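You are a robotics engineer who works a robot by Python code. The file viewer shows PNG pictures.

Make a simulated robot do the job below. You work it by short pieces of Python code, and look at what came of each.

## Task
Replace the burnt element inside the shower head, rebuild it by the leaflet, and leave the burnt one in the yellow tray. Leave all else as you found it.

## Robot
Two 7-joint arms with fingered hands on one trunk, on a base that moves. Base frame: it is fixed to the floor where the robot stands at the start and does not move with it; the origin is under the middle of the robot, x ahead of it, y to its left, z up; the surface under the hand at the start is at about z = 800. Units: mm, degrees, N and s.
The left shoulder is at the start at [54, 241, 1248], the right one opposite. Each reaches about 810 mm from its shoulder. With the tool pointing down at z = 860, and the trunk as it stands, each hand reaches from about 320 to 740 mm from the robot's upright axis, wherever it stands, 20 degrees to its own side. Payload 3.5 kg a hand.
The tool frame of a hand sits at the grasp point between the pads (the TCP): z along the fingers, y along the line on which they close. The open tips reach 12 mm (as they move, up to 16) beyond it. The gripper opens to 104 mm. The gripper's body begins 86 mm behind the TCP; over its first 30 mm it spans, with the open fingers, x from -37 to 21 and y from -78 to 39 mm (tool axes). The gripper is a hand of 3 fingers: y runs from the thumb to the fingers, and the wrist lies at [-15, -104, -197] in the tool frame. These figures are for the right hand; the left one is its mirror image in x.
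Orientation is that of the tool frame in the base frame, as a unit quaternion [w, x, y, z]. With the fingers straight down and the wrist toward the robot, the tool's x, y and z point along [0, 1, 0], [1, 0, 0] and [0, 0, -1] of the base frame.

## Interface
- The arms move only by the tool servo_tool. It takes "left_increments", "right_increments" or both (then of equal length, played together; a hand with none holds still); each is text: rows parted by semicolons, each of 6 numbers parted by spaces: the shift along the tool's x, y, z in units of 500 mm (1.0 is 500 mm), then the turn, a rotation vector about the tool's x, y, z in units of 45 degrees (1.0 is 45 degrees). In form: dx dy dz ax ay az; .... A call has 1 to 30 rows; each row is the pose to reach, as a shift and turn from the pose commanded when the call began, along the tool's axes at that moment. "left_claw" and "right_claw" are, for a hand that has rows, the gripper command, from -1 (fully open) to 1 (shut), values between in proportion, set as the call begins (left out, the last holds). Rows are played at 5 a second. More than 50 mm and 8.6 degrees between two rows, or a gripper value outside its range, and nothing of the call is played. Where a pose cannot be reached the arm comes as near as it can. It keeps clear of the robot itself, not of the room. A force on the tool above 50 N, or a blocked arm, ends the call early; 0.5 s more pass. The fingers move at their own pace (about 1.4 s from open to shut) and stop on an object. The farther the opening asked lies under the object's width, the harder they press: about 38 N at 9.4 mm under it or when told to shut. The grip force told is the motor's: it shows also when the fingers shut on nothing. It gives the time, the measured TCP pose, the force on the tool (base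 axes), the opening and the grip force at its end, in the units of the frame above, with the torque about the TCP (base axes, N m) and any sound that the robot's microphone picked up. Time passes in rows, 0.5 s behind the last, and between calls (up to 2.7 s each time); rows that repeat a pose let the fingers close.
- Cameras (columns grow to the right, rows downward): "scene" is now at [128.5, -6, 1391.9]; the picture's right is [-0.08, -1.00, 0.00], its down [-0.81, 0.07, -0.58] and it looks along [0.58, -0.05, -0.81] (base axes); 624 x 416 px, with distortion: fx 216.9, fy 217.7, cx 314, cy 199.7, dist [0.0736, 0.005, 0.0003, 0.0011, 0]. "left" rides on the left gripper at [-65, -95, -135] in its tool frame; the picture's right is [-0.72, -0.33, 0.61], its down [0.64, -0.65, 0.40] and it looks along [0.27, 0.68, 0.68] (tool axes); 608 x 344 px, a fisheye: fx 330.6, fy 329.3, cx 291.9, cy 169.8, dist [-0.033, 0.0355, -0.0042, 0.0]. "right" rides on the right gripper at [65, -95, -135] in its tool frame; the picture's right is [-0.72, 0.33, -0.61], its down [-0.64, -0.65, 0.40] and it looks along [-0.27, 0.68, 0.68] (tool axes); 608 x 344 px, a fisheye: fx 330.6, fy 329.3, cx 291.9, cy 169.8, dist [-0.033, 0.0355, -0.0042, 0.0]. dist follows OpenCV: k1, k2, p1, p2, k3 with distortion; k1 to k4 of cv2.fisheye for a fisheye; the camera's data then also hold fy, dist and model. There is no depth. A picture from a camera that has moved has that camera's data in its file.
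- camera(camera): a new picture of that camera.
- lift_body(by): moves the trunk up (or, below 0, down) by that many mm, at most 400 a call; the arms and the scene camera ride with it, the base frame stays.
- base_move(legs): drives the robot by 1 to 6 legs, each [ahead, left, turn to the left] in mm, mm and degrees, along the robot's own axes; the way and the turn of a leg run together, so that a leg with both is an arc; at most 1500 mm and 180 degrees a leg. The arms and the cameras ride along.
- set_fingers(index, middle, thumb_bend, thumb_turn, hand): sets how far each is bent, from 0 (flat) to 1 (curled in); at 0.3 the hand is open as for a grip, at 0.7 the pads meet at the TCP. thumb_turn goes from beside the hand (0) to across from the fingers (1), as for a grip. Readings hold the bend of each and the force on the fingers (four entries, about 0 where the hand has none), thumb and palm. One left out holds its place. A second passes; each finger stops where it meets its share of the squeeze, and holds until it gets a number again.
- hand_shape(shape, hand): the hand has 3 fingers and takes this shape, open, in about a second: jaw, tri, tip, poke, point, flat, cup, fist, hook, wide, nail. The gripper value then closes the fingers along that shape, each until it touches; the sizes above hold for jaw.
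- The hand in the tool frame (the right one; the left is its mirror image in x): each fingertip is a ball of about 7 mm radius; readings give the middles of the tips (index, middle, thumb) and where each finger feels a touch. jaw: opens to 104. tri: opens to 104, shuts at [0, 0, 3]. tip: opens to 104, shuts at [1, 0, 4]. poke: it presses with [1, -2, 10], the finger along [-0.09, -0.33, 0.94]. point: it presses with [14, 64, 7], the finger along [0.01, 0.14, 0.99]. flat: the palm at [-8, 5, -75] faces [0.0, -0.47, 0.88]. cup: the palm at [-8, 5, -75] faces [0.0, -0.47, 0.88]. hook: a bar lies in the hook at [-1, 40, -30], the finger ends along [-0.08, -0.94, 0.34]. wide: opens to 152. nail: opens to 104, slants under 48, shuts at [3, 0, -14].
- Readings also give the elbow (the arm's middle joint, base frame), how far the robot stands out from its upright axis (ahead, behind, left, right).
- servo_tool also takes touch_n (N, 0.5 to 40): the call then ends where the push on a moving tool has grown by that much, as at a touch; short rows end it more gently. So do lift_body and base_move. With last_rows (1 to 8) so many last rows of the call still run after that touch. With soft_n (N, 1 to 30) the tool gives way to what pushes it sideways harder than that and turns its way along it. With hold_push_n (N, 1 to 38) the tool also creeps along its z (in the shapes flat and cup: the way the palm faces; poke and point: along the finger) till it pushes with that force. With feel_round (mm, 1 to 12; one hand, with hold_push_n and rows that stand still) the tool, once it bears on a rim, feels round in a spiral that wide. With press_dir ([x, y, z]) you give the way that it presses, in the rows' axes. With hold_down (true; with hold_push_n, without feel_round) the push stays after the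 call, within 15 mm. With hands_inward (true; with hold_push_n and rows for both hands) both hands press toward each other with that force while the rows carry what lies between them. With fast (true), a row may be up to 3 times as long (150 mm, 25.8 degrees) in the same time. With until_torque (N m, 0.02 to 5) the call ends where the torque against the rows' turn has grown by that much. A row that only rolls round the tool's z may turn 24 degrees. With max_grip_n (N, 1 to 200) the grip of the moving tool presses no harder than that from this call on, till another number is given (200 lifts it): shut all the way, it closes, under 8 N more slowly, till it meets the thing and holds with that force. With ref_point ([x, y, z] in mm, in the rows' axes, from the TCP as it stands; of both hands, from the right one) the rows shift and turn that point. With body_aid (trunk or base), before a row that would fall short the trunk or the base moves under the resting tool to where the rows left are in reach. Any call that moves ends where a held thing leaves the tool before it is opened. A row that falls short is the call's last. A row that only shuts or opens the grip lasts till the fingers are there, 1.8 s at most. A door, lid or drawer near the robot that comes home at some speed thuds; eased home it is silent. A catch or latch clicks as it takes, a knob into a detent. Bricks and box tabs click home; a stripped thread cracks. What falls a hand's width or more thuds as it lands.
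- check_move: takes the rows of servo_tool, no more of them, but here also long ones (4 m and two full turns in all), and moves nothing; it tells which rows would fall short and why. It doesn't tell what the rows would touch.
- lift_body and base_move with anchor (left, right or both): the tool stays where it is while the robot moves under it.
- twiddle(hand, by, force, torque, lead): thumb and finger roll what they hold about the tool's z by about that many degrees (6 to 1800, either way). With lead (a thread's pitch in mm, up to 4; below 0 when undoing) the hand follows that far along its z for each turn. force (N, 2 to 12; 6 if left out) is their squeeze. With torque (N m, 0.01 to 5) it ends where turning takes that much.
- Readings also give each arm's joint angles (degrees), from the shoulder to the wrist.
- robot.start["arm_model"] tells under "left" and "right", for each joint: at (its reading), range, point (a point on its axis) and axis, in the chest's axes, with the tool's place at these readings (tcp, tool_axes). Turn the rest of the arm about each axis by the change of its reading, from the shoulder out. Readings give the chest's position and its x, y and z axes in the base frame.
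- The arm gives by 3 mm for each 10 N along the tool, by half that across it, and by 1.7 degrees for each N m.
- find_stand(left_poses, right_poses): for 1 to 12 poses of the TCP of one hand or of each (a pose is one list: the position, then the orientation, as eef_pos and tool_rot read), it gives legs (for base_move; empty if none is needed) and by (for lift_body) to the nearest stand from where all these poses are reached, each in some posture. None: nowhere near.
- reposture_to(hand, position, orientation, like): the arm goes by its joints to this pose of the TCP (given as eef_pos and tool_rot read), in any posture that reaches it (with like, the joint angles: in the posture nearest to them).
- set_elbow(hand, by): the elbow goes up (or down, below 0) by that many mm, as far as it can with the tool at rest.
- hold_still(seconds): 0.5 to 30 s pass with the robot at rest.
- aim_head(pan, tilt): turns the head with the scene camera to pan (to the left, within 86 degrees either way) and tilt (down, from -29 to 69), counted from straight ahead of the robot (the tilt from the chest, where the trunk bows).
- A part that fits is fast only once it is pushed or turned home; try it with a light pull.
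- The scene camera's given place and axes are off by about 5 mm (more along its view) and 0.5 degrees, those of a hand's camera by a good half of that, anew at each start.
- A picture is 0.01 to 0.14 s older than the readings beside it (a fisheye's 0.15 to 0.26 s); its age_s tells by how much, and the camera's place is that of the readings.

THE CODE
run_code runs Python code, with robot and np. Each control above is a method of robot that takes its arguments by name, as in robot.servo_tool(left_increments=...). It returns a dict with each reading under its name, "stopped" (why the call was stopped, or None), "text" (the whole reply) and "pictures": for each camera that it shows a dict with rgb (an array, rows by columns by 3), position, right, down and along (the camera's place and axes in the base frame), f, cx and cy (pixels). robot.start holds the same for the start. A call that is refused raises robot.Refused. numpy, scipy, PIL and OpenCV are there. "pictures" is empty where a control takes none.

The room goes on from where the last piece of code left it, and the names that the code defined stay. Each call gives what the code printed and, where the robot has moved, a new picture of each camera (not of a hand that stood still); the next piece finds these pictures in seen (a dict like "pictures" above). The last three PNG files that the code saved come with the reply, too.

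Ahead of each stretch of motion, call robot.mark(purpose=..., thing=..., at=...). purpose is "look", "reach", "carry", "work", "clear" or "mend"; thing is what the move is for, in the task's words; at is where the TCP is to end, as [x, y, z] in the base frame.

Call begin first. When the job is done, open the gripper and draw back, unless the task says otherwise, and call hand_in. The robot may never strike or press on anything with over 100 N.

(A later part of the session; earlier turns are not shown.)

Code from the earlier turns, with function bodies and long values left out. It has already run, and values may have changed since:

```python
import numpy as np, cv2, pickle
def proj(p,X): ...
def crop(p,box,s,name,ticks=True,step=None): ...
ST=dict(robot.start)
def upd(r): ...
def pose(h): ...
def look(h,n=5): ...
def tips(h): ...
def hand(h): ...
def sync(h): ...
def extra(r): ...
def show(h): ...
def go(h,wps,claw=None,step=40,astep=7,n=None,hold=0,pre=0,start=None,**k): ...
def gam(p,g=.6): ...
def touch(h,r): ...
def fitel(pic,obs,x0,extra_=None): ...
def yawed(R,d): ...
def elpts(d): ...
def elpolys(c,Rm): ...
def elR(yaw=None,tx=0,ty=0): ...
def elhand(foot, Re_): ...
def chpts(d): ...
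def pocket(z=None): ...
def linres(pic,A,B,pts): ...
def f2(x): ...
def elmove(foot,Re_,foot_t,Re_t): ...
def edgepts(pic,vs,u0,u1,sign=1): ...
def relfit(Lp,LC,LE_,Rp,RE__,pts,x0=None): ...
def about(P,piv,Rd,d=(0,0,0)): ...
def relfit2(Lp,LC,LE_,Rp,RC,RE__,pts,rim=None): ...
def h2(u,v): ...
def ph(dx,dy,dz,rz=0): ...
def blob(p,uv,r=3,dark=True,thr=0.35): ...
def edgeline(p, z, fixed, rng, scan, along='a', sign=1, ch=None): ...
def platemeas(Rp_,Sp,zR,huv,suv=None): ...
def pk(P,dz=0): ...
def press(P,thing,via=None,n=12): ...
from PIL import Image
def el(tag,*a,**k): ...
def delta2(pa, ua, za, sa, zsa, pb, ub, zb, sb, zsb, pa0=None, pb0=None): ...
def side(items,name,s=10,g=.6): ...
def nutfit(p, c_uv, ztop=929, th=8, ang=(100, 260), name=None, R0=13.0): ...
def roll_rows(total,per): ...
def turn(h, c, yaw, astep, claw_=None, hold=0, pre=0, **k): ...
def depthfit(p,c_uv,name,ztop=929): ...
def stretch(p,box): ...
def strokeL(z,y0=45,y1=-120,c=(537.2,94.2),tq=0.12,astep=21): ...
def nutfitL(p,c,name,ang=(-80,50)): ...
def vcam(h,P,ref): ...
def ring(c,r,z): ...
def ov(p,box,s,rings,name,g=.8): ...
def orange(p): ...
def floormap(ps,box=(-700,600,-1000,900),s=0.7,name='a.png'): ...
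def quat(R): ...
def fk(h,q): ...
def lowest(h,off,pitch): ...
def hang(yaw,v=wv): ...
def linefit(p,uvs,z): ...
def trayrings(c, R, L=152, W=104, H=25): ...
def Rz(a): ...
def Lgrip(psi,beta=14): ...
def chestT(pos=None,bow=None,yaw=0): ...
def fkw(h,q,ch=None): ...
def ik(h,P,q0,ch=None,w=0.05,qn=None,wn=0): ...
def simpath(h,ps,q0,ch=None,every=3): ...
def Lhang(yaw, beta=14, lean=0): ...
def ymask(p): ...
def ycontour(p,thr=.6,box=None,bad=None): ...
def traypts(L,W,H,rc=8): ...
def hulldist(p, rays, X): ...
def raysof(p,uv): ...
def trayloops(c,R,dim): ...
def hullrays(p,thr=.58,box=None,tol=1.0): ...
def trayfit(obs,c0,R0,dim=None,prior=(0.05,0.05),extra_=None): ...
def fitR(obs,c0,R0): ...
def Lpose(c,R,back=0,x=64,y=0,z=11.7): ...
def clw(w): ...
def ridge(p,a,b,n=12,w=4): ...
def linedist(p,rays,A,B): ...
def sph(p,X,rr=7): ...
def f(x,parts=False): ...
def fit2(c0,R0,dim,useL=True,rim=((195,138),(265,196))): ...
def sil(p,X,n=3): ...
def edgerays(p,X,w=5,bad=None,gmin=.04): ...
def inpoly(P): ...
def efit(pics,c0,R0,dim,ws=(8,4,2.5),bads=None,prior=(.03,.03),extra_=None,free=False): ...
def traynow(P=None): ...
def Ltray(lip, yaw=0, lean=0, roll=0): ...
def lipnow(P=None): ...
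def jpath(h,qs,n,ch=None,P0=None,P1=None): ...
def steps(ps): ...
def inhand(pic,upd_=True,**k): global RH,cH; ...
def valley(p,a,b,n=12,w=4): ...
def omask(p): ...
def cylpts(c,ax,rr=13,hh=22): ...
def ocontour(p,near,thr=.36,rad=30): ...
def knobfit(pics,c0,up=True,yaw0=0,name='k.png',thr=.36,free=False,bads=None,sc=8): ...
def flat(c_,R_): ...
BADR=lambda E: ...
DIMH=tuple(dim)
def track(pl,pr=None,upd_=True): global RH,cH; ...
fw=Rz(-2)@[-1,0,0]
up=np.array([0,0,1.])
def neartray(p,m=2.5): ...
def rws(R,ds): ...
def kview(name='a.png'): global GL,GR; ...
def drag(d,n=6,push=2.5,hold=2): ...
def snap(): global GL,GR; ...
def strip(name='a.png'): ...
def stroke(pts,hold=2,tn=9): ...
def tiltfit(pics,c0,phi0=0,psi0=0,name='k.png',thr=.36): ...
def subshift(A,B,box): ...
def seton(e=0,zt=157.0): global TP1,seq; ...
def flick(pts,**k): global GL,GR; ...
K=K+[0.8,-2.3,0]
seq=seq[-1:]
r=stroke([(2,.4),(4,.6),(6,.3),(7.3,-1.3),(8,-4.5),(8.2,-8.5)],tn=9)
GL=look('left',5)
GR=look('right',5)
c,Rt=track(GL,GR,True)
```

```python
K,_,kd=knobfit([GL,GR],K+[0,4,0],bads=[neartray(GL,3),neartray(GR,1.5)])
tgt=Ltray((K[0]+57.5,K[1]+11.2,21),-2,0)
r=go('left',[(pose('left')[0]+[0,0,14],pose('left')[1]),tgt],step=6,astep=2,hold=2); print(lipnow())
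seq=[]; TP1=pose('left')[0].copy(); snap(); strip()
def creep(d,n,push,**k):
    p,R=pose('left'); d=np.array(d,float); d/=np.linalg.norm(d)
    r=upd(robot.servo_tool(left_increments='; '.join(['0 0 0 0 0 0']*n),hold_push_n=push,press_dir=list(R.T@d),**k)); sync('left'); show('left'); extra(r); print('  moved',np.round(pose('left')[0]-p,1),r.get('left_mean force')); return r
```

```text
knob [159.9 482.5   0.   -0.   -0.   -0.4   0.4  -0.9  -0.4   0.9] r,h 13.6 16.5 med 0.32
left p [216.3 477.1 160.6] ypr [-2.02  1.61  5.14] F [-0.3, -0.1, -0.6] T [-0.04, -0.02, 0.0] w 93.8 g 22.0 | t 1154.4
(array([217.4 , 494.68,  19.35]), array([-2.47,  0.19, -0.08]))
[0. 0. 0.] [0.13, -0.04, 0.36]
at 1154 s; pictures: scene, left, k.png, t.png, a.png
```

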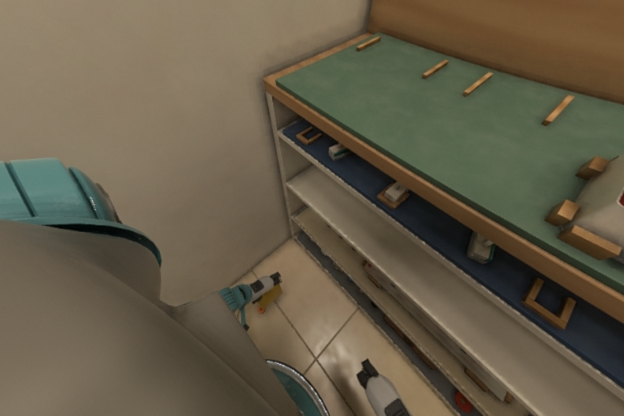

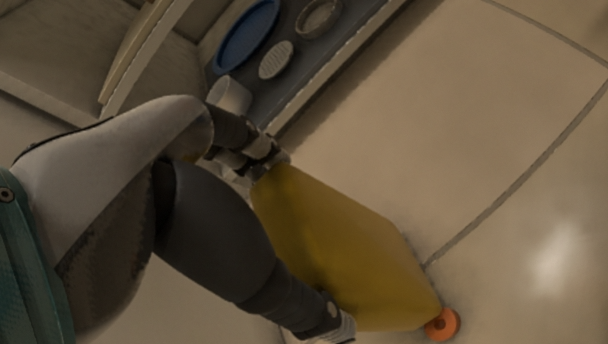

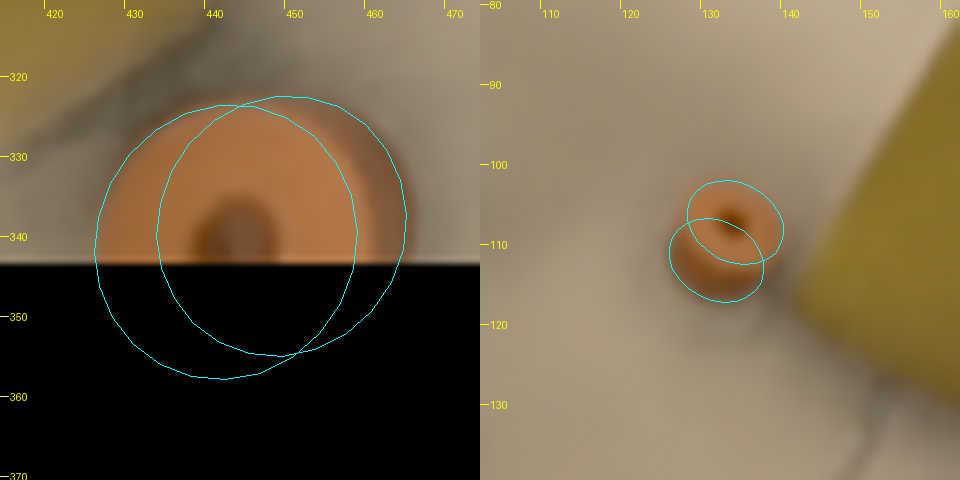

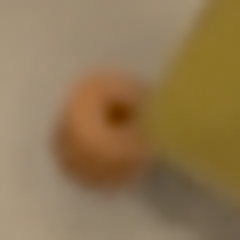

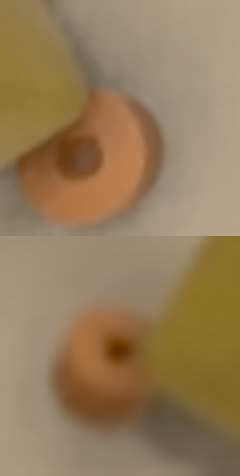

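```python
r=creep([0,0,-1],6,2.2); snap(); strip(); print(ST['chest position'])
```

```text
left p [215.6 476.5 156.5] ypr [-2.02  1.61  5.14] F [-0.6, 0.1, 0.1] T [0.0, 0.06, 0.02] w 93.8 g 22.5 | t 1155.9
  moved [-0.7 -0.6 -4.1] [-0.04, -0.23, 0.06]
[0. 0. 0.] [0.13, -0.04, 0.36]
[-0.7 -0.6 -4.1] [-0.04, -0.23, 0.06]
[88.4, 157.4, 908.0]
at 1156 s; pictures: scene, left, t.png, a.png
```

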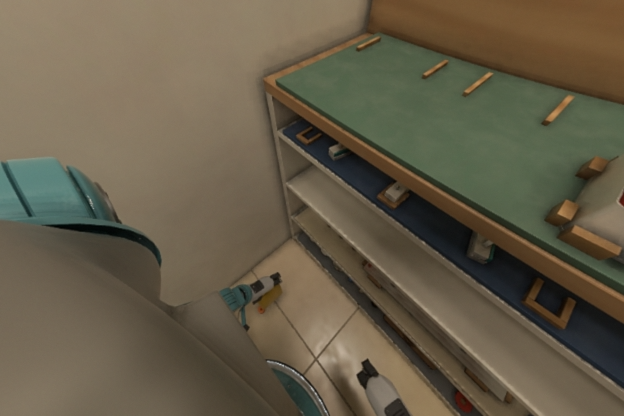

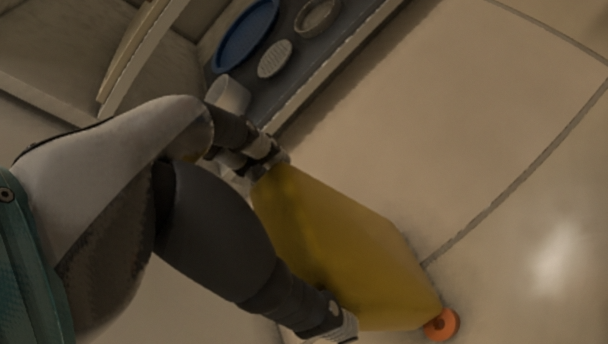

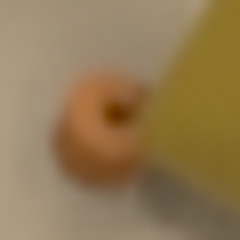

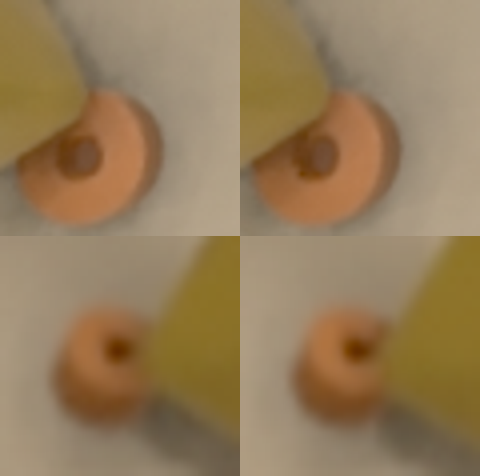

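```python
r=creep([0,0,-1],8,2.4); seq=[]; TP1=pose('left')[0].copy(); snap(); strip()
```

```text
left p [217.3 476.6 157.3] ypr [-2.02  1.61  5.14] F [0.8, -0.7, 2.7] T [-0.01, 0.13, -0.01] w 93.9 g 21.8 | t 1157.9
  moved [1.7 0.1 0.8] [0.38, -0.29, 2.23]
[0. 0. 0.] [0.38, -0.29, 2.23]
at 1158 s; pictures: scene, t.png, a.png
```

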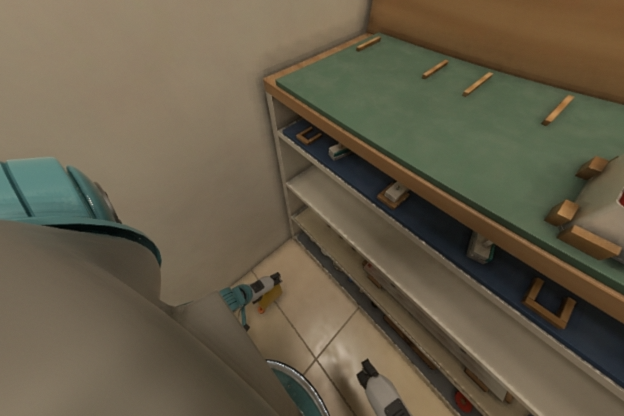

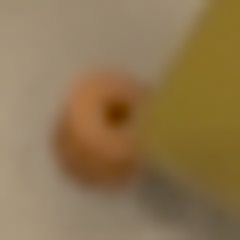

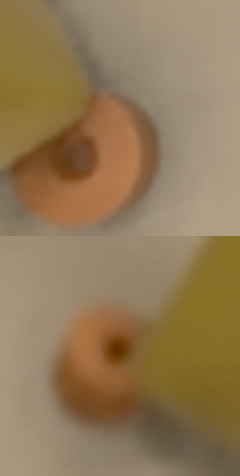

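```python
def slow(d,n,push=2.4,hold=2):
    p,R=pose('left'); ds=[-fw*s for s in np.linspace(d/n,d,n)]; ds+=[ds[-1]]*hold
    r=upd(robot.servo_tool(left_increments=rws(R,ds),hold_push_n=push,press_dir=list(R.T@np.array([0,0,-1.])))); sync('left'); extra(r); snap(); return r
def strip(name='a.png'):
    rowsL=[]
    for gl,gr,d,F in seq:
        crop(gam(gl,.6),(410,285,470,344),4,'t.png',ticks=False); a=np.array(Image.open('t.png'))
        u=proj(gr,K).round().astype(int); crop(gam(gr,.6),(u[0]-13,u[1]-16,u[0]+17,u[1]+14),8,'t.png',ticks=False); b=np.array(Image.open('t.png'))
        rowsL.append(np.vstack([a,b])); print(np.round(d,1),F)
    Image.fromarray(np.hstack(rowsL)).save(name)
r=slow(5,10); r=slow(2,7); strip()
```

```text
[0. 0. 0.] [0.38, -0.29, 2.23]
[ 2.8 -0.4 -0.7] [-0.46, 0.11, 1.87]
[ 4.7  0.7 -0.7] [-0.7, 0.11, 2.63]
at 1162 s; pictures: scene, left, t.png, a.png
```

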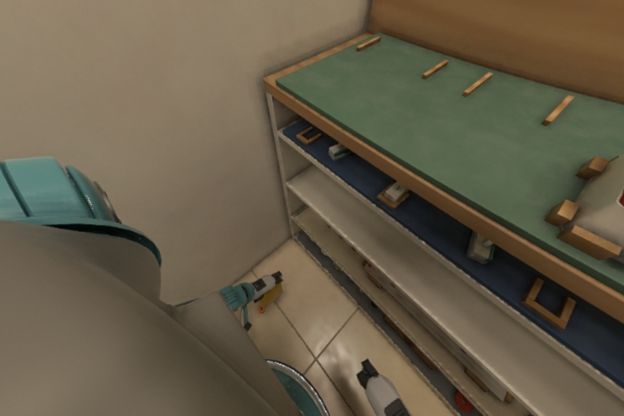

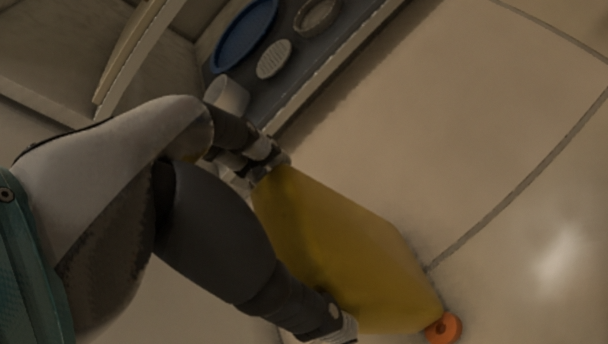

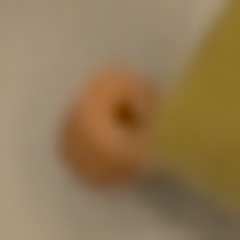

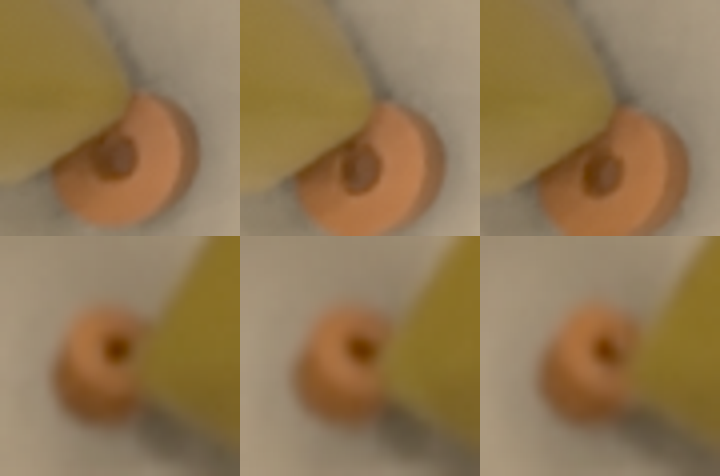

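```python
seq=seq[-1:]; r=slow(1.5,6); r=slow(1.5,6); strip()
```

```text
[ 4.7  0.7 -0.7] [-0.7, 0.11, 2.63]
[ 5.8 -0.3 -0.4] [-0.41, 0.02, 2.74]
[ 9.9  0.6 -0.7] [0.37, 0.21, 2.64]
at 1166 s; pictures: scene, left, t.png, a.png
```

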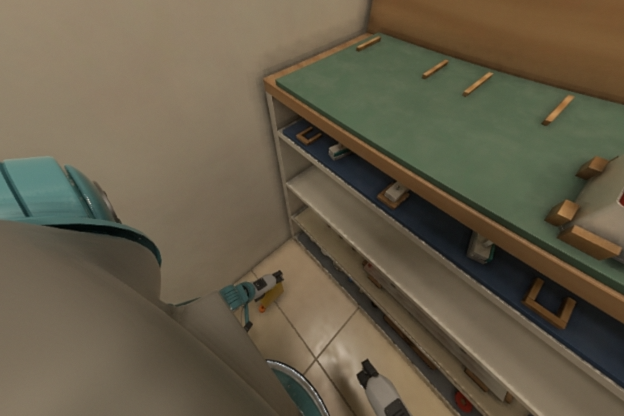

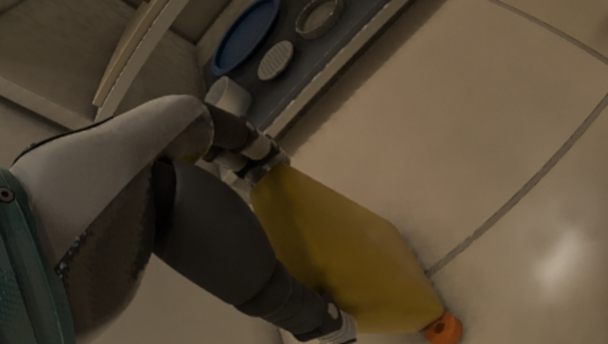

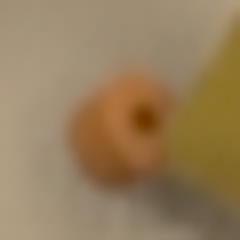

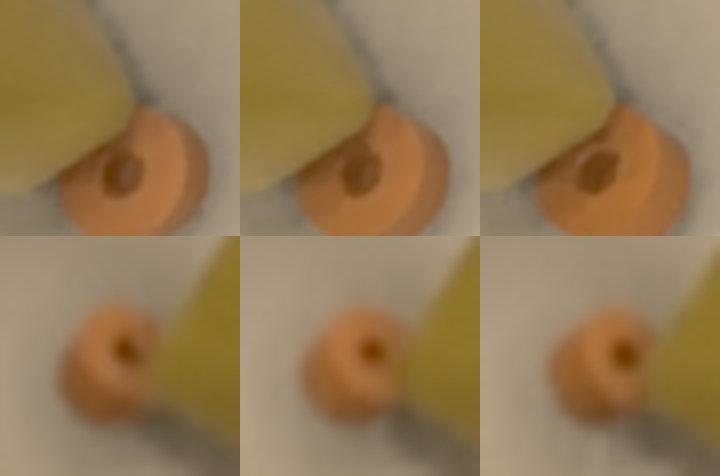

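```python
seq=seq[-1:]; r=slow(1.2,6,hold=3); strip()
```

```text
[ 9.9  0.6 -0.7] [0.37, 0.21, 2.64]
[12.2  0.9 -0.9] [0.55, -0.12, 2.72]
at 1168 s; pictures: scene, t.png, a.png
```

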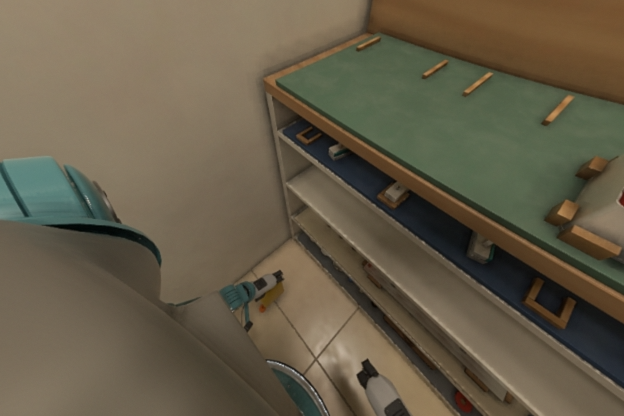

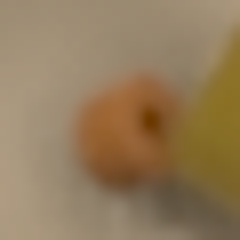

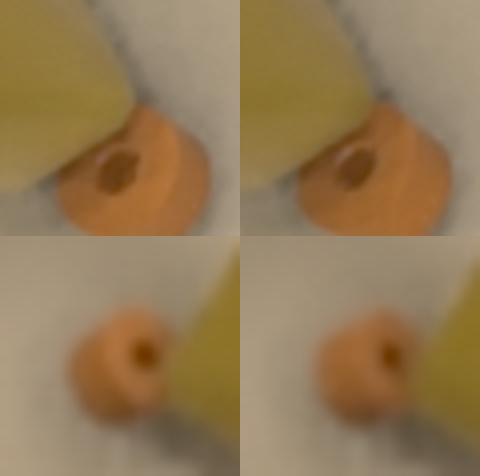

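```python
seq=seq[-1:]; r=slow(1.2,6,hold=4); strip()
```

```text
[12.2  0.9 -0.9] [0.55, -0.12, 2.72]
[12.  -0.3 -1.9] [1.07, 0.11, 2.0]
at 1170 s; pictures: scene, t.png, a.png
```

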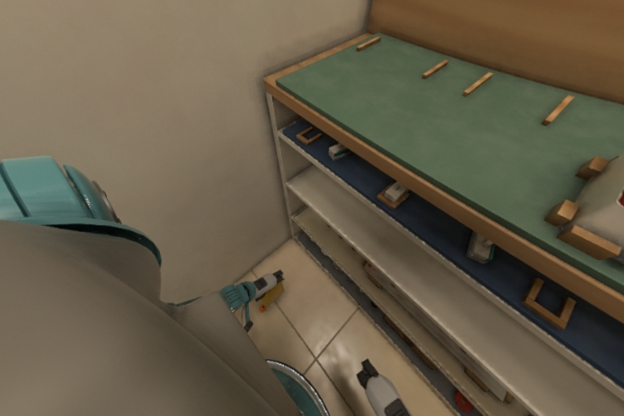

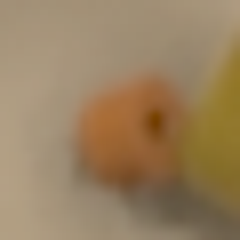

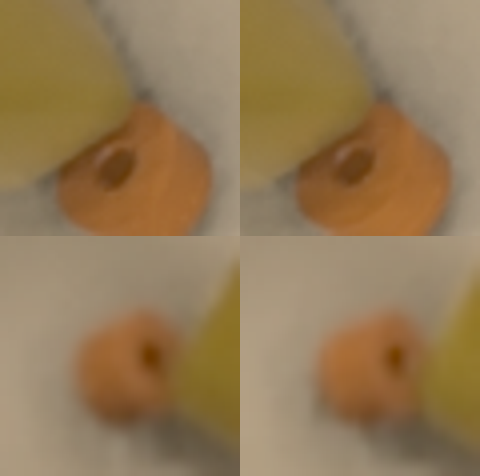

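```python
seq=seq[-1:]; r=slow(1.1,7,hold=5); strip()
```

```text
[12.  -0.3 -1.9] [1.07, 0.11, 2.0]
[12.  -0.7 -5.9] [0.03, 0.11, 0.13]
at 1173 s; pictures: scene, left, t.png, a.png
```

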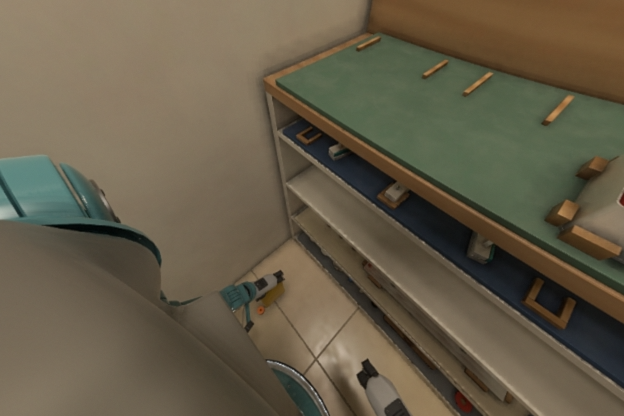

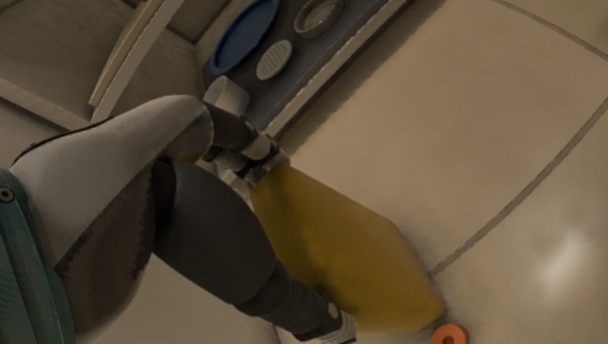

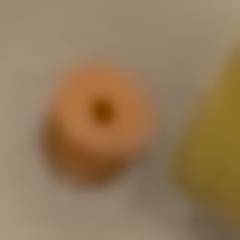

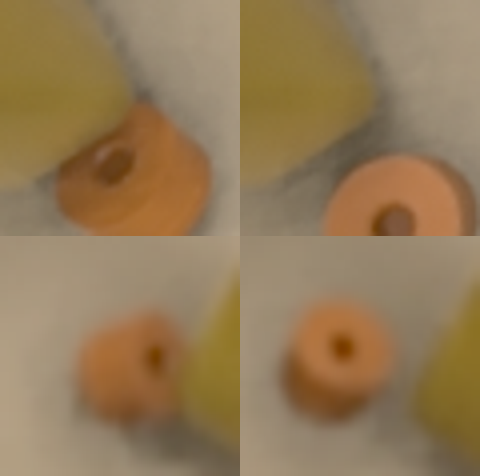

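```python
c,Rt=track(GL,GR,True)
K,_,kd=knobfit([GL,GR],K+[-4,0,0],bads=[neartray(GL,3),neartray(GR,1.5)])
tgt=Ltray((K[0]+58,K[1]+11.2,19.5),-2,0)
r=go('left',[(pose('left')[0]+[0,0,10],pose('left')[1]),tgt],step=5,astep=2,hold=2); print(lipnow())
seq=[]; TP1=pose('left')[0].copy(); snap(); strip()
```

```text
efit [-1.2 -0.6  0.1 -0.7  1.   0.2  0.   0.   0. ] med 0.36 [66, 54]
  lip [227.4 491.9  10. ] [-2.2 -0.6  1.1] moved [-2.6 -1.6 -0.2] [ 0.2 -0.7  1. ]
 knob [156.  480.8   0.    0.   -0.   -0.4   0.1  -1.8  -0.1   1.8] r,h 13.6 16.5 med 0.2
left p [214.2 474.9 159.4] ypr [-1.59  2.52  5.71] F [-0.6, -0.7, 0.3] T [0.0, -0.01, 0.01] w 93.6 g 21.9 | t 1174.8
(array([214.82, 492.27,  18.11]), array([-1.84,  0.03,  0.01]))
[0. 0. 0.] [0.38, 0.22, -0.1]
at 1175 s; pictures: scene, left, k.png, t.png, a.png
```

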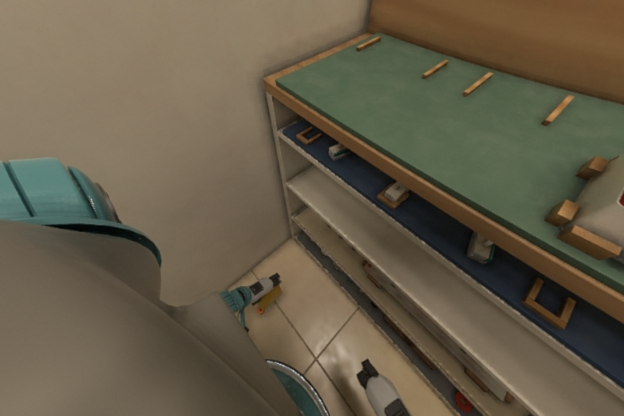

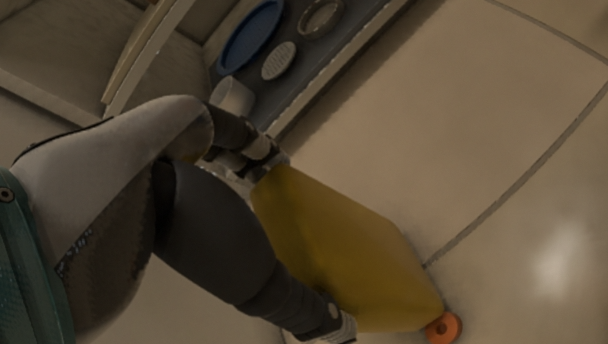

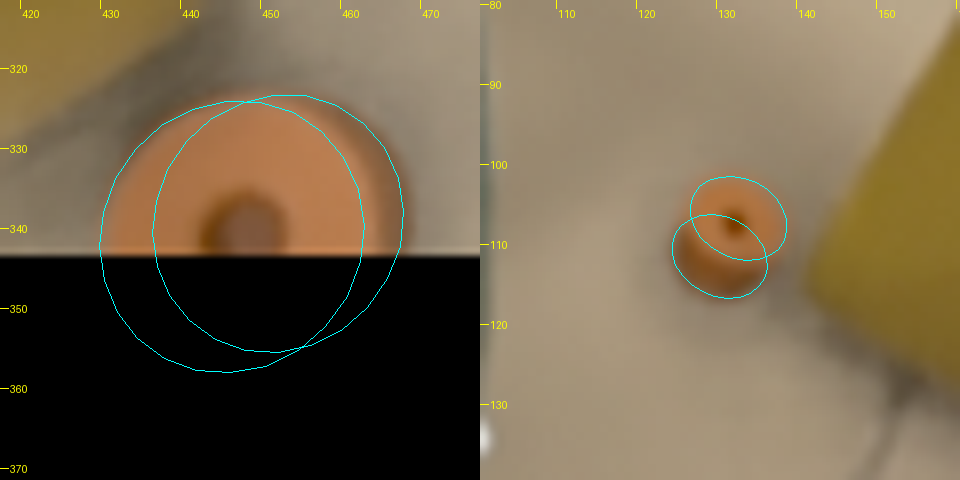

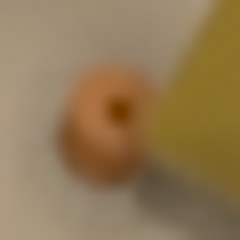

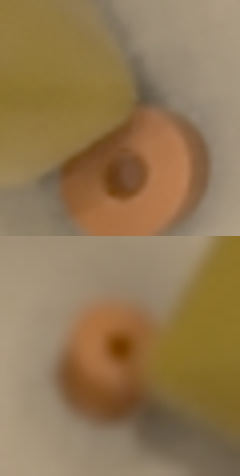

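```python
r=creep([0.25,0,-1] if False else [-.15,0,-1],12,2.0); TP1=pose('left')[0].copy(); seq=[]; snap(); r=slow(4,10,push=2.0); r=slow(2,8,push=2.0); strip()
```

```text
left p [213.4 475.9 156.8] ypr [-1.58  2.44  5.63] F [-0.1, 0.5, 2.8] T [0.02, 0.18, -0.02] w 93.5 g 22.3 | t 1177.4
  moved [-0.8  1.  -2.6] [0.3, -0.09, 1.46]
[0. 0. 0.] [0.3, -0.09, 1.46]
[ 3.7 -0.5  1.7] [-0.32, 0.24, 2.62]
[ 5.7 -1.6  0.4] [0.38, -0.19, 2.12]
at 1182 s; pictures: scene, left, t.png, a.png
```

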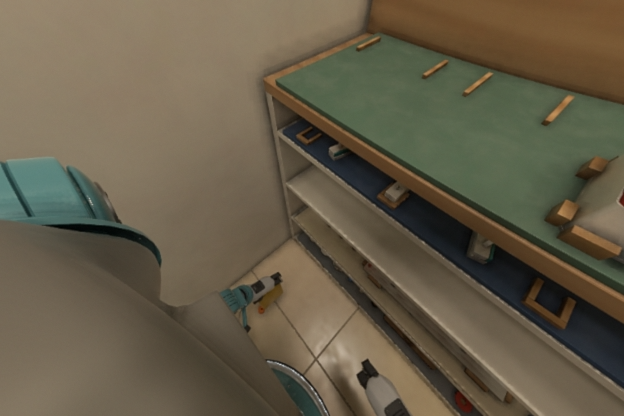

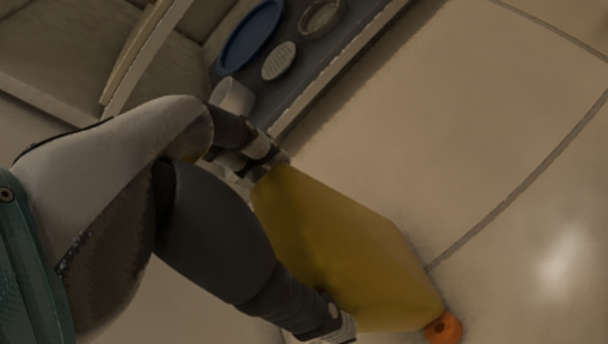

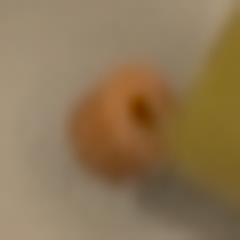

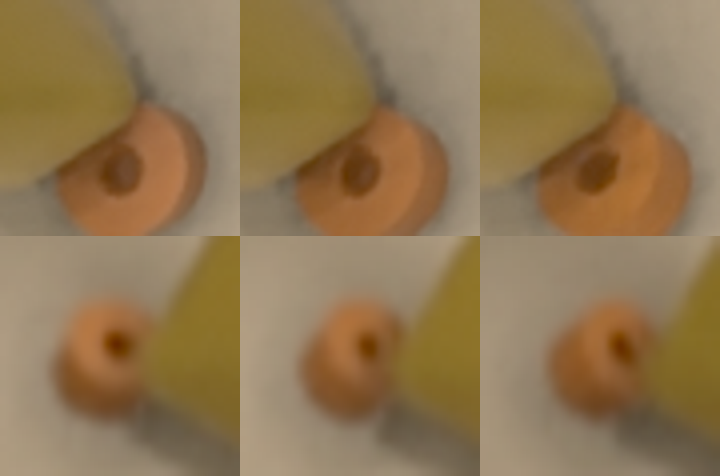

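```python
seq=seq[-1:]; r=slow(2,12,push=1.2); strip()
```

```text
[ 5.7 -1.6  0.4] [0.38, -0.19, 2.12]
[ 8.5 -1.  -0.4] [0.61, 0.02, 2.16]
at 1185 s; pictures: scene, t.png, a.png
```

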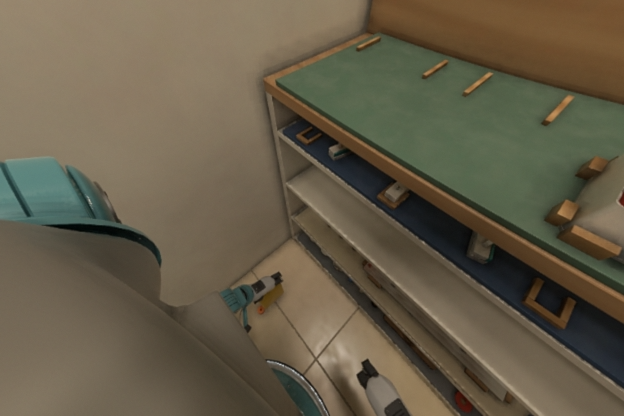

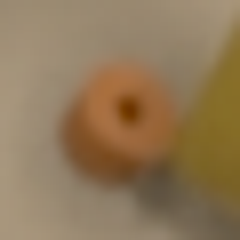

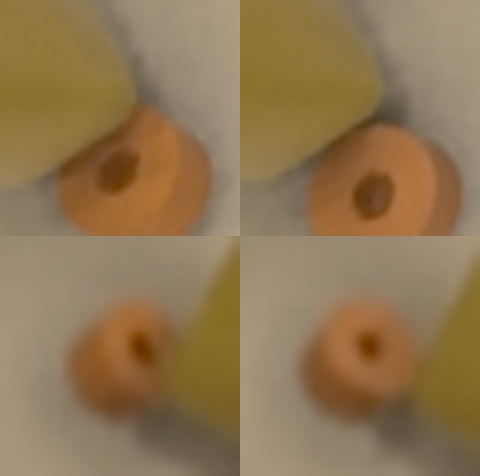

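```python
def simtip(strokes,n=200,phi0=27,seed=0,T=0.9,F0=2.4,jit=.5,mf=(.3,.7),e0=(3,4.5)):
    # units mm, s, N ; masses in N s^2/mm.  strokes: list of row lists (dx,dz); returns final tilt [len(strokes),n]
    rg=np.random.default_rng(seed); S=len(strokes); U=lambda a,b:np.tile(rg.uniform(a,b,n),S)
    muf=U(*mf); mup=U(.3,.55); e=U(*e0); ph=np.radians(phi0+U(-3,3)); ks=U(.25,.7)*140**2; ze=U(.3,1.5); ta=U(.03,.2); m=U(6,11)*1e-6; mt=U(35,60)*1e-6; tf=U(.04,.08)
    ph=np.minimum(ph,np.arctan(e/16.7)+np.arctan(muf)-.03)
    Rr,Hh=13.6,16.7; I=m*(Rr**2/4+Hh**2/12); It=mt*6960; ct=2*ze*np.sqrt(ks*It); kz=15.; cz=2*.7*np.sqrt(kz*mt); g=9810
    c,s=np.cos(ph),np.sin(ph); x=-Rr*c+Hh/2*s; z=Rr*s+Hh/2*c; px=-e*c+Hh*s; pz=e*s+Hh*c
    Fz=np.full(S*n,F0); Fx=(Fz*px-m*g*(-x))/pz; kc=12.; cc=1.4*np.sqrt(kc*m)
    z=z-Fz/kc; pen=(Fx*s+Fz*c)/kc; px=px-pen*s; pz=pz-Fz/kc-pen*c
    Mq=140*Fx-50*Fz; th=Mq/ks; w=Fz/kz; ax=.15*Fx+140*2.97e-5*Mq; az=.3*Fz-50*2.97e-5*Mq
    bx=px-140*th-ax; bz=pz+50*th-w-az
    tp=(Fx*c-Fz*s)/kc*-1; tp=-( -Fx*c+Fz*s)/kc; tg=-Fx/kc; tg2=0*tg
    vx=vz=om=thd=wd=0*x; vx,vz,om,thd,wd=[0*x for _ in range(5)]
    nr=max(len(k) for k in strokes); RW=np.zeros((nr+1,2,S*n))
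    for i,k in enumerate(strokes):
        k=np.array(list(k)+[k[-1]]*(nr-len(k)),float); RW[1:,:,i*n:(i+1)*n]=k[:,:,None]
    RW[1:]+=np.tile(rg.normal(0,jit,(nr,2,n)),(1,1,S))
    f1=np.zeros((2,S*n)); f2=f1.copy(); dt=1e-4; fmax=0*x
    for it in range(int(T/dt)):
        t=it*dt; u=min((int(t/.1)+1)*.5,nr); i0=min(int(u),nr-1); aim=RW[i0]+(RW[i0+1]-RW[i0])*(u-i0)
        f1+=(aim-f1)*dt/tf; v2=(f1-f2)/tf; f2+=v2*dt
        px=bx+f2[0]+ax+140*th; pz=bz+f2[1]+az+w-50*th; pvx=v2[0]+140*thd; pvz=v2[1]+wd-50*thd
        c,s=np.cos(ph),np.sin(ph); FX=0*x; FZ=-m*g; M=0*x
        # floor: corners (lead-bottom, trail-bottom, lead-top)
        for j,(a,b) in enumerate(((Rr,-Hh/2),(-Rr,-Hh/2),(Rr,Hh/2))):
            rx=a*c+b*s; rz=-a*s+b*c; d=-(z+rz); ux=vx+om*rz; uz=vz-om*rx
            N=np.where(d>0,np.maximum(kc*d-cc*uz,0),0)
            if j==0:
                tg=np.clip(tg+ux*dt,-muf*N/kc,muf*N/kc); Ft=np.clip(-kc*tg-cc*ux*.3,-muf*N,muf*N)
            else: Ft=np.clip(-cc*ux*.3,-muf*N,muf*N)
            FX=FX+Ft; FZ=FZ+N; M=M+rz*Ft-rx*N
        rx=px-x; rz=pz-z; a=rx*c-rz*s; b=rx*s+rz*c; d=Hh/2-b; on=(d>0)&(a<Rr)&(a>-Rr)&(d<2.5)
        ux=vx+om*rz-pvx; uz=vz-om*rx-pvz; un=ux*s+uz*c; ut=ux*c-uz*s
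        N=np.where(on,np.maximum(kc*d+cc*un,0),0); tp=np.clip(tp+ut*dt,-mup*N/kc,mup*N/kc); Ft=np.clip(-kc*tp-cc*ut*.3,-mup*N,mup*N)
        gx=-N*s+Ft*c; gz=-N*c-Ft*s; FX=FX+gx; FZ=FZ+gz; M=M+rz*gx-rx*gz
        # trailing top corner against the tray's side wall
        rx=-Rr*c+Hh/2*s; rz=Rr*s+Hh/2*c; d=x+rx-px; N=np.where((d>0)&(z+rz>pz)&(d<3),np.maximum(kc*d+cc*(vx+om*rz-pvx),0),0); FX=FX-N; M=M-rz*N
        Fx=-gx+N; Fz=-gz; Mq=140*Fx-50*Fz; fmax=np.maximum(fmax,Fz)
        vx=vx+FX/m*dt; vz=vz+FZ/m*dt; om=om+M/I*dt; x=x+vx*dt; z=z+vz*dt; ph=ph+om*dt
        thd=thd+(Mq-ks*th-ct*thd)/It*dt; th=th+thd*dt; wd=wd+(Fz-kz*w-cz*wd)/mt*dt; w=w+wd*dt
        ax=ax+(.15*Fx+140*2.97e-5*Mq-ax)*dt/ta; az=az+(.3*Fz-50*2.97e-5*Mq-az)*dt/ta
    return np.degrees(ph).reshape(S,n),fmax.reshape(S,n),x.reshape(S,n),muf[:n]
import time; t0=time.time()
sts=[[(0,0)],[(4,-.8)],[(0,-12)],[(4,-12)],[(8,-12)],[(12,-12)],[(16,-12)],[(22,-12)],[(30,-12)],[(45,-12)],[(2,-2),(4,-5),(5,-8),(6,-12)]]
ph,fm,xx,muf=simtip(sts,n=60)
for k,a,f,x in zip(sts,ph,fm,xx): print(k,'side %.2f'%np.mean((a>58)&(a<125)),'flat %.2f'%np.mean(a<10),'over %.2f'%np.mean(a>=125),'fmax',np.round(np.percentile(f,[50,90]),1),'x',np.round(np.median(x),1),'lowmu %.2f'%np.mean((a>58)[muf<.45]))
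print(time.time()-t0)
```

```text
[(0, 0)] side 0.00 flat 0.05 over 0.00 fmax [3.2 3.9] x -8.7 lowmu 0.00
[(4, -0.8)] side 0.02 flat 0.85 over 0.00 fmax [2.4 2.7] x -14.9 lowmu 0.05
[(0, -12)] side 0.03 flat 0.95 over 0.02 fmax [21.1 24.2] x -13.6 lowmu 0.05
[(4, -12)] side 0.25 flat 0.58 over 0.17 fmax [16.5 20.1] x -13.3 lowmu 0.27
[(8, -12)] side 0.60 flat 0.15 over 0.25 fmax [ 7.5 14.3] x -11.4 lowmu 0.77
[(12, -12)] side 0.83 flat 0.00 over 0.17 fmax [5.7 7.7] x -6.4 lowmu 1.00
[(16, -12)] side 0.90 flat 0.03 over 0.07 fmax [4.7 5.9] x -2.9 lowmu 1.00
[(22, -12)] side 0.92 flat 0.08 over 0.00 fmax [3.6 4.5] x 2.0 lowmu 1.00
[(30, -12)] side 0.83 flat 0.17 over 0.00 fmax [2.8 3.4] x 7.9 lowmu 1.00
[(45, -12)] side 0.98 flat 0.02 over 0.00 fmax [2.4 2.6] x 10.9 lowmu 1.00
[(2, -2), (4, -5), (5, -8), (6, -12)] side 0.68 flat 0.23 over 0.08 fmax [4.3 8.2] x -6.8 lowmu 0.77
4.429044008255005
at 1185 s; pictures: none, as the robot has not moved
```

```python
def rep(sts,**k):
    ph,fm,xx,muf=simtip(sts,n=100,**k); print(k)
    for s_,a,f,x in zip(sts,ph,fm,xx): print('  ',s_,'side %.2f'%np.mean((a>58)&(a<125)),'flat %.2f'%np.mean(a<10),'over %.2f'%np.mean(a>=125),'fmax',np.round(np.percentile(f,[50,90]),1),'x',np.round(np.median(x),1))
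rep([[(45,-2),(60,-2)],[(45,-12)],[(30,-12)],[(22,-12)]],phi0=3.5,F0=4.5,e0=(2,5))
sts=[[(14,-12)],[(18,-12)],[(24,-12)],[(32,-12)],[(45,-12)]]
for p0 in (12,20,27): rep(sts,phi0=p0,F0=2.8,e0=(2.5,4.5),jit=.7)
```

```text
{'phi0': 3.5, 'F0': 4.5, 'e0': (2, 5)}
   [(45, -2), (60, -2)] side 0.95 flat 0.01 over 0.04 fmax [6.2 6.9] x 9.1
   [(45, -12)] side 0.78 flat 0.00 over 0.22 fmax [ 9.2 10.7] x 10.3
   [(30, -12)] side 0.65 flat 0.03 over 0.32 fmax [11.6 13.9] x 7.7
   [(22, -12)] side 0.35 flat 0.32 over 0.33 fmax [15.7 21.2] x 6.8
{'phi0': 12, 'F0': 2.8, 'e0': (2.5, 4.5), 'jit': 0.7}
   [(14, -12)] side 0.18 flat 0.67 over 0.14 fmax [13.  15.8] x -13.0
   [(18, -12)] side 0.48 flat 0.17 over 0.31 fmax [11.2 15.1] x -3.0
   [(24, -12)] side 0.72 flat 0.00 over 0.28 fmax [7.9 9.9] x 1.9
   [(32, -12)] side 0.86 flat 0.01 over 0.13 fmax [6.2 7.5] x 3.3
   [(45, -12)] side 0.93 flat 0.02 over 0.05 fmax [4.8 5.6] x 7.8
{'phi0': 20, 'F0': 2.8, 'e0': (2.5, 4.5), 'jit': 0.7}
   [(14, -12)] side 0.61 flat 0.11 over 0.28 fmax [ 8.3 12.7] x -5.9
   [(18, -12)] side 0.77 flat 0.00 over 0.23 fmax [6.6 8.2] x -1.8
   [(24, -12)] side 0.91 flat 0.03 over 0.06 fmax [5.2 6.3] x 0.3
   [(32, -12)] side 0.89 flat 0.10 over 0.01 fmax [4.1 4.8] x 5.1
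   [(45, -12)] side 0.97 flat 0.03 over 0.00 fmax [3.2 3.8] x 9.8
{'phi0': 27, 'F0': 2.8, 'e0': (2.5, 4.5), 'jit': 0.7}
   [(14, -12)] side 0.95 flat 0.00 over 0.05 fmax [5.2 6.4] x -4.1
   [(18, -12)] side 0.96 flat 0.03 over 0.01 fmax [4.4 5.2] x -1.4
   [(24, -12)] side 0.90 flat 0.10 over 0.00 fmax [3.6 4.3] x 4.8
   [(32, -12)] side 0.83 flat 0.17 over 0.00 fmax [3.  3.4] x 8.9
   [(45, -12)] side 0.95 flat 0.05 over 0.00 fmax [2.8 2.8] x 10.3
at 1185 s; pictures: none, as the robot has not moved
```

```python
def reseat(dx=57.3):
    global K,TP1,seq,GL,GR
    p,R=pose('left'); r=upd(robot.servo_tool(left_increments=rws(R,[up*3,up*5-fw*1,up*5-fw*1]))); sync('left')
    GL=look('left',3); GR=look('right',3); track(GL,GR,True)
    K,_,kd=knobfit([GL,GR],K,bads=[neartray(GL,3),neartray(GR,1.5)])
    r=go('left',[Ltray((K[0]+dx,K[1]+11.2,19.5),-2,0)],step=5,astep=2,hold=2); seq=[]; TP1=pose('left')[0].copy(); snap()
reseat(); strip()
```

```text
efit [ 0.8 -0.1  1.5  0.1 -0.6 -0.6  0.   0.   0. ] med 0.28 [61, 59]
  lip [224.1 490.3  20.5] [-2.3 -0.1 -0.8] moved [ 1.9 -0.1  1.6] [-0.6  0.1 -0.6]
 knob [157.1 481.2  -0.   -0.    0.   -0.4   1.5  -1.5  -1.5   1.5] r,h 13.6 16.5 med 0.23
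left p [215.  478.3 160.5] ypr [-1.55  1.79  5.62] F [0.0, -1.0, 0.3] T [0.01, -0.03, -0.01] w 93.6 g 22.1 | t 1187.2
[0. 0. 0.] [0.14, -0.17, -0.04]
at 1187 s; pictures: scene, left, k.png, t.png, a.png
```

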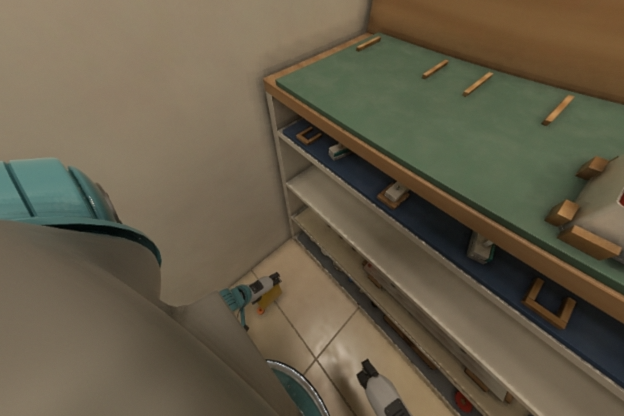

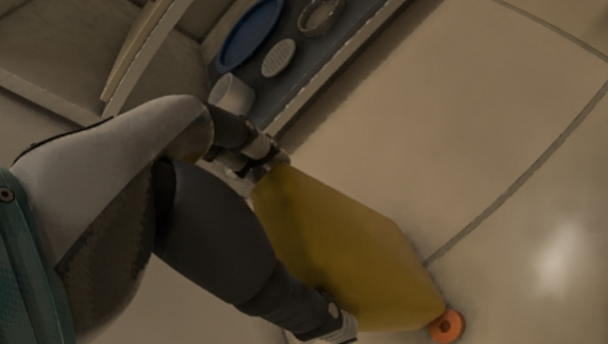

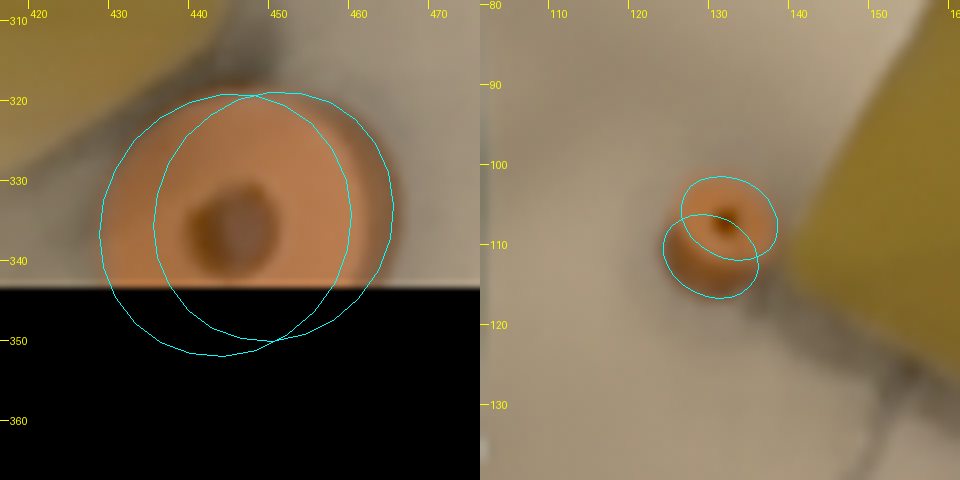

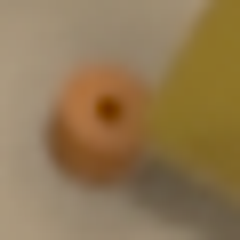

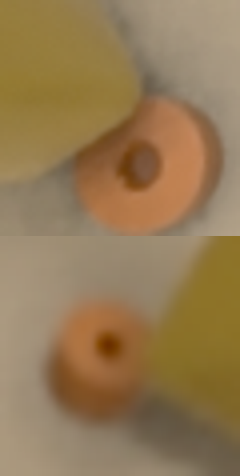

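```python
r=creep([-.5,-.45,-1],8,2.2); TP1=pose('left')[0].copy(); seq=[]; snap(); r=creep([0,0,-1],4,2.6); r=slow(4,10,push=2.6); snap_=0; strip()
```

```text
left p [213.4 475.5 157.9] ypr [-1.55  1.79  5.62] F [0.5, -0.7, 3.4] T [0.02, 0.1, 0.06] w 93.5 g 21.9 | t 1189.0
  moved [-1.6 -2.8 -2.6] [0.25, -0.01, 1.66]
left p [213.6 475.7 157.8] ypr [-1.55  1.79  5.62] F [-0.4, 0.4, 3.5] T [0.02, 0.16, -0.03] w 93.5 g 22.0 | t 1190.2
  moved [ 0.2  0.2 -0.1] [0.43, -0.24, 2.53]
[0. 0. 0.] [0.25, -0.01, 1.66]
[ 1.7  0.8 -1.2] [-0.4, -0.15, 1.98]
at 1193 s; pictures: scene, left, t.png, a.png
```

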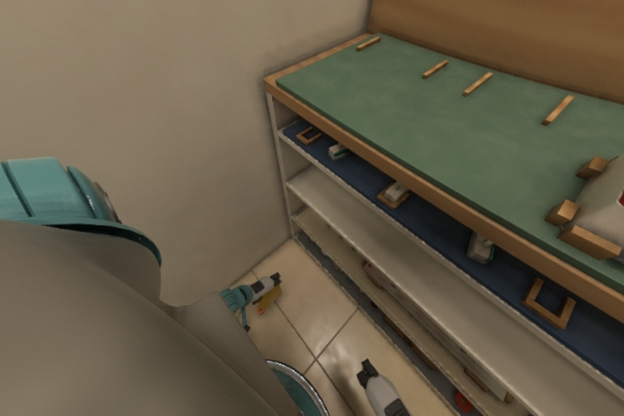

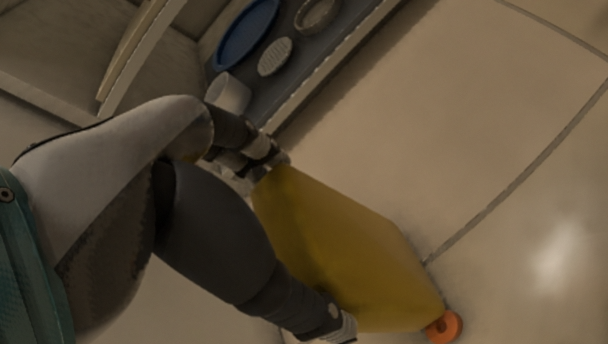

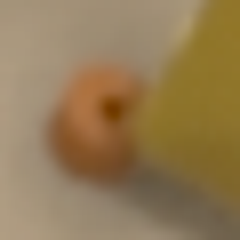

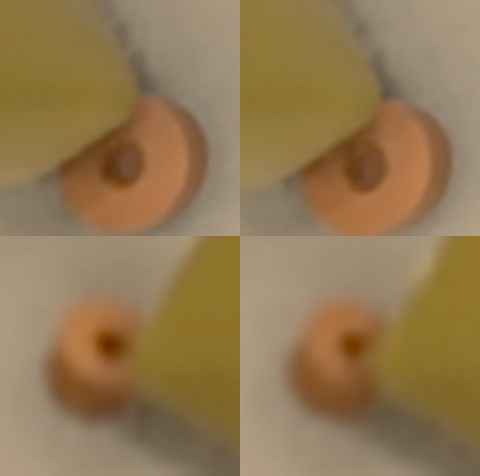

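```python
seq=seq[-1:]; r=slow(4,12,push=2.8); strip()
```

```text
[ 1.7  0.8 -1.2] [-0.4, -0.15, 1.98]
[ 7.6  0.9 -0.4] [0.44, -0.18, 3.05]
at 1196 s; pictures: scene, left, t.png, a.png
```

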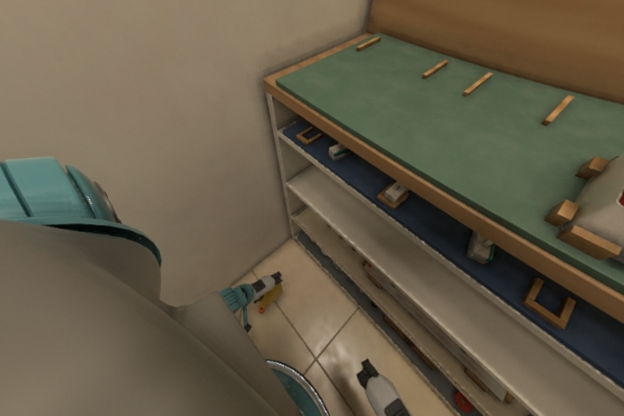

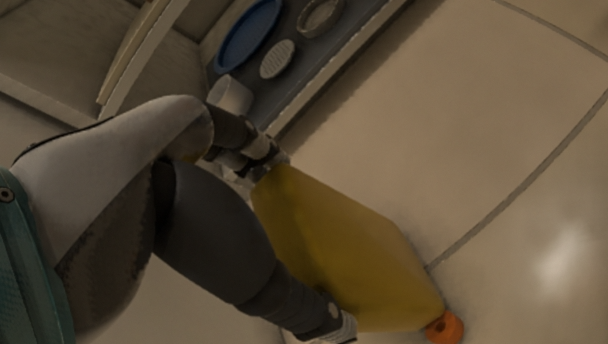

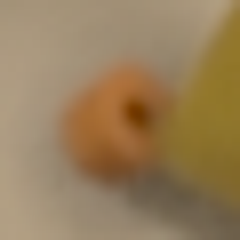

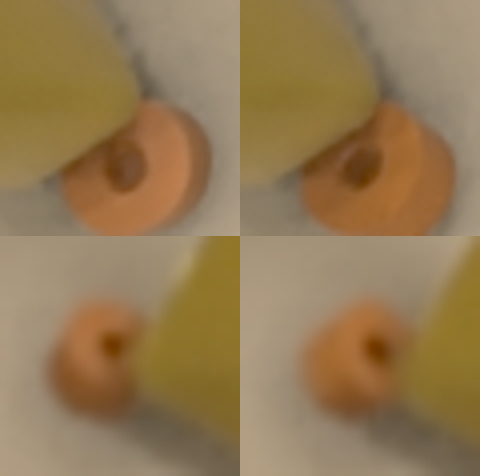

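```python
seq=seq[-1:]; r=slow(1.6,7,push=2.8); strip()
```

```text
[ 7.6  0.9 -0.4] [0.44, -0.18, 3.05]
[ 9.5  1.1 -0.5] [1.02, -0.31, 2.86]
at 1198 s; pictures: scene, t.png, a.png
```

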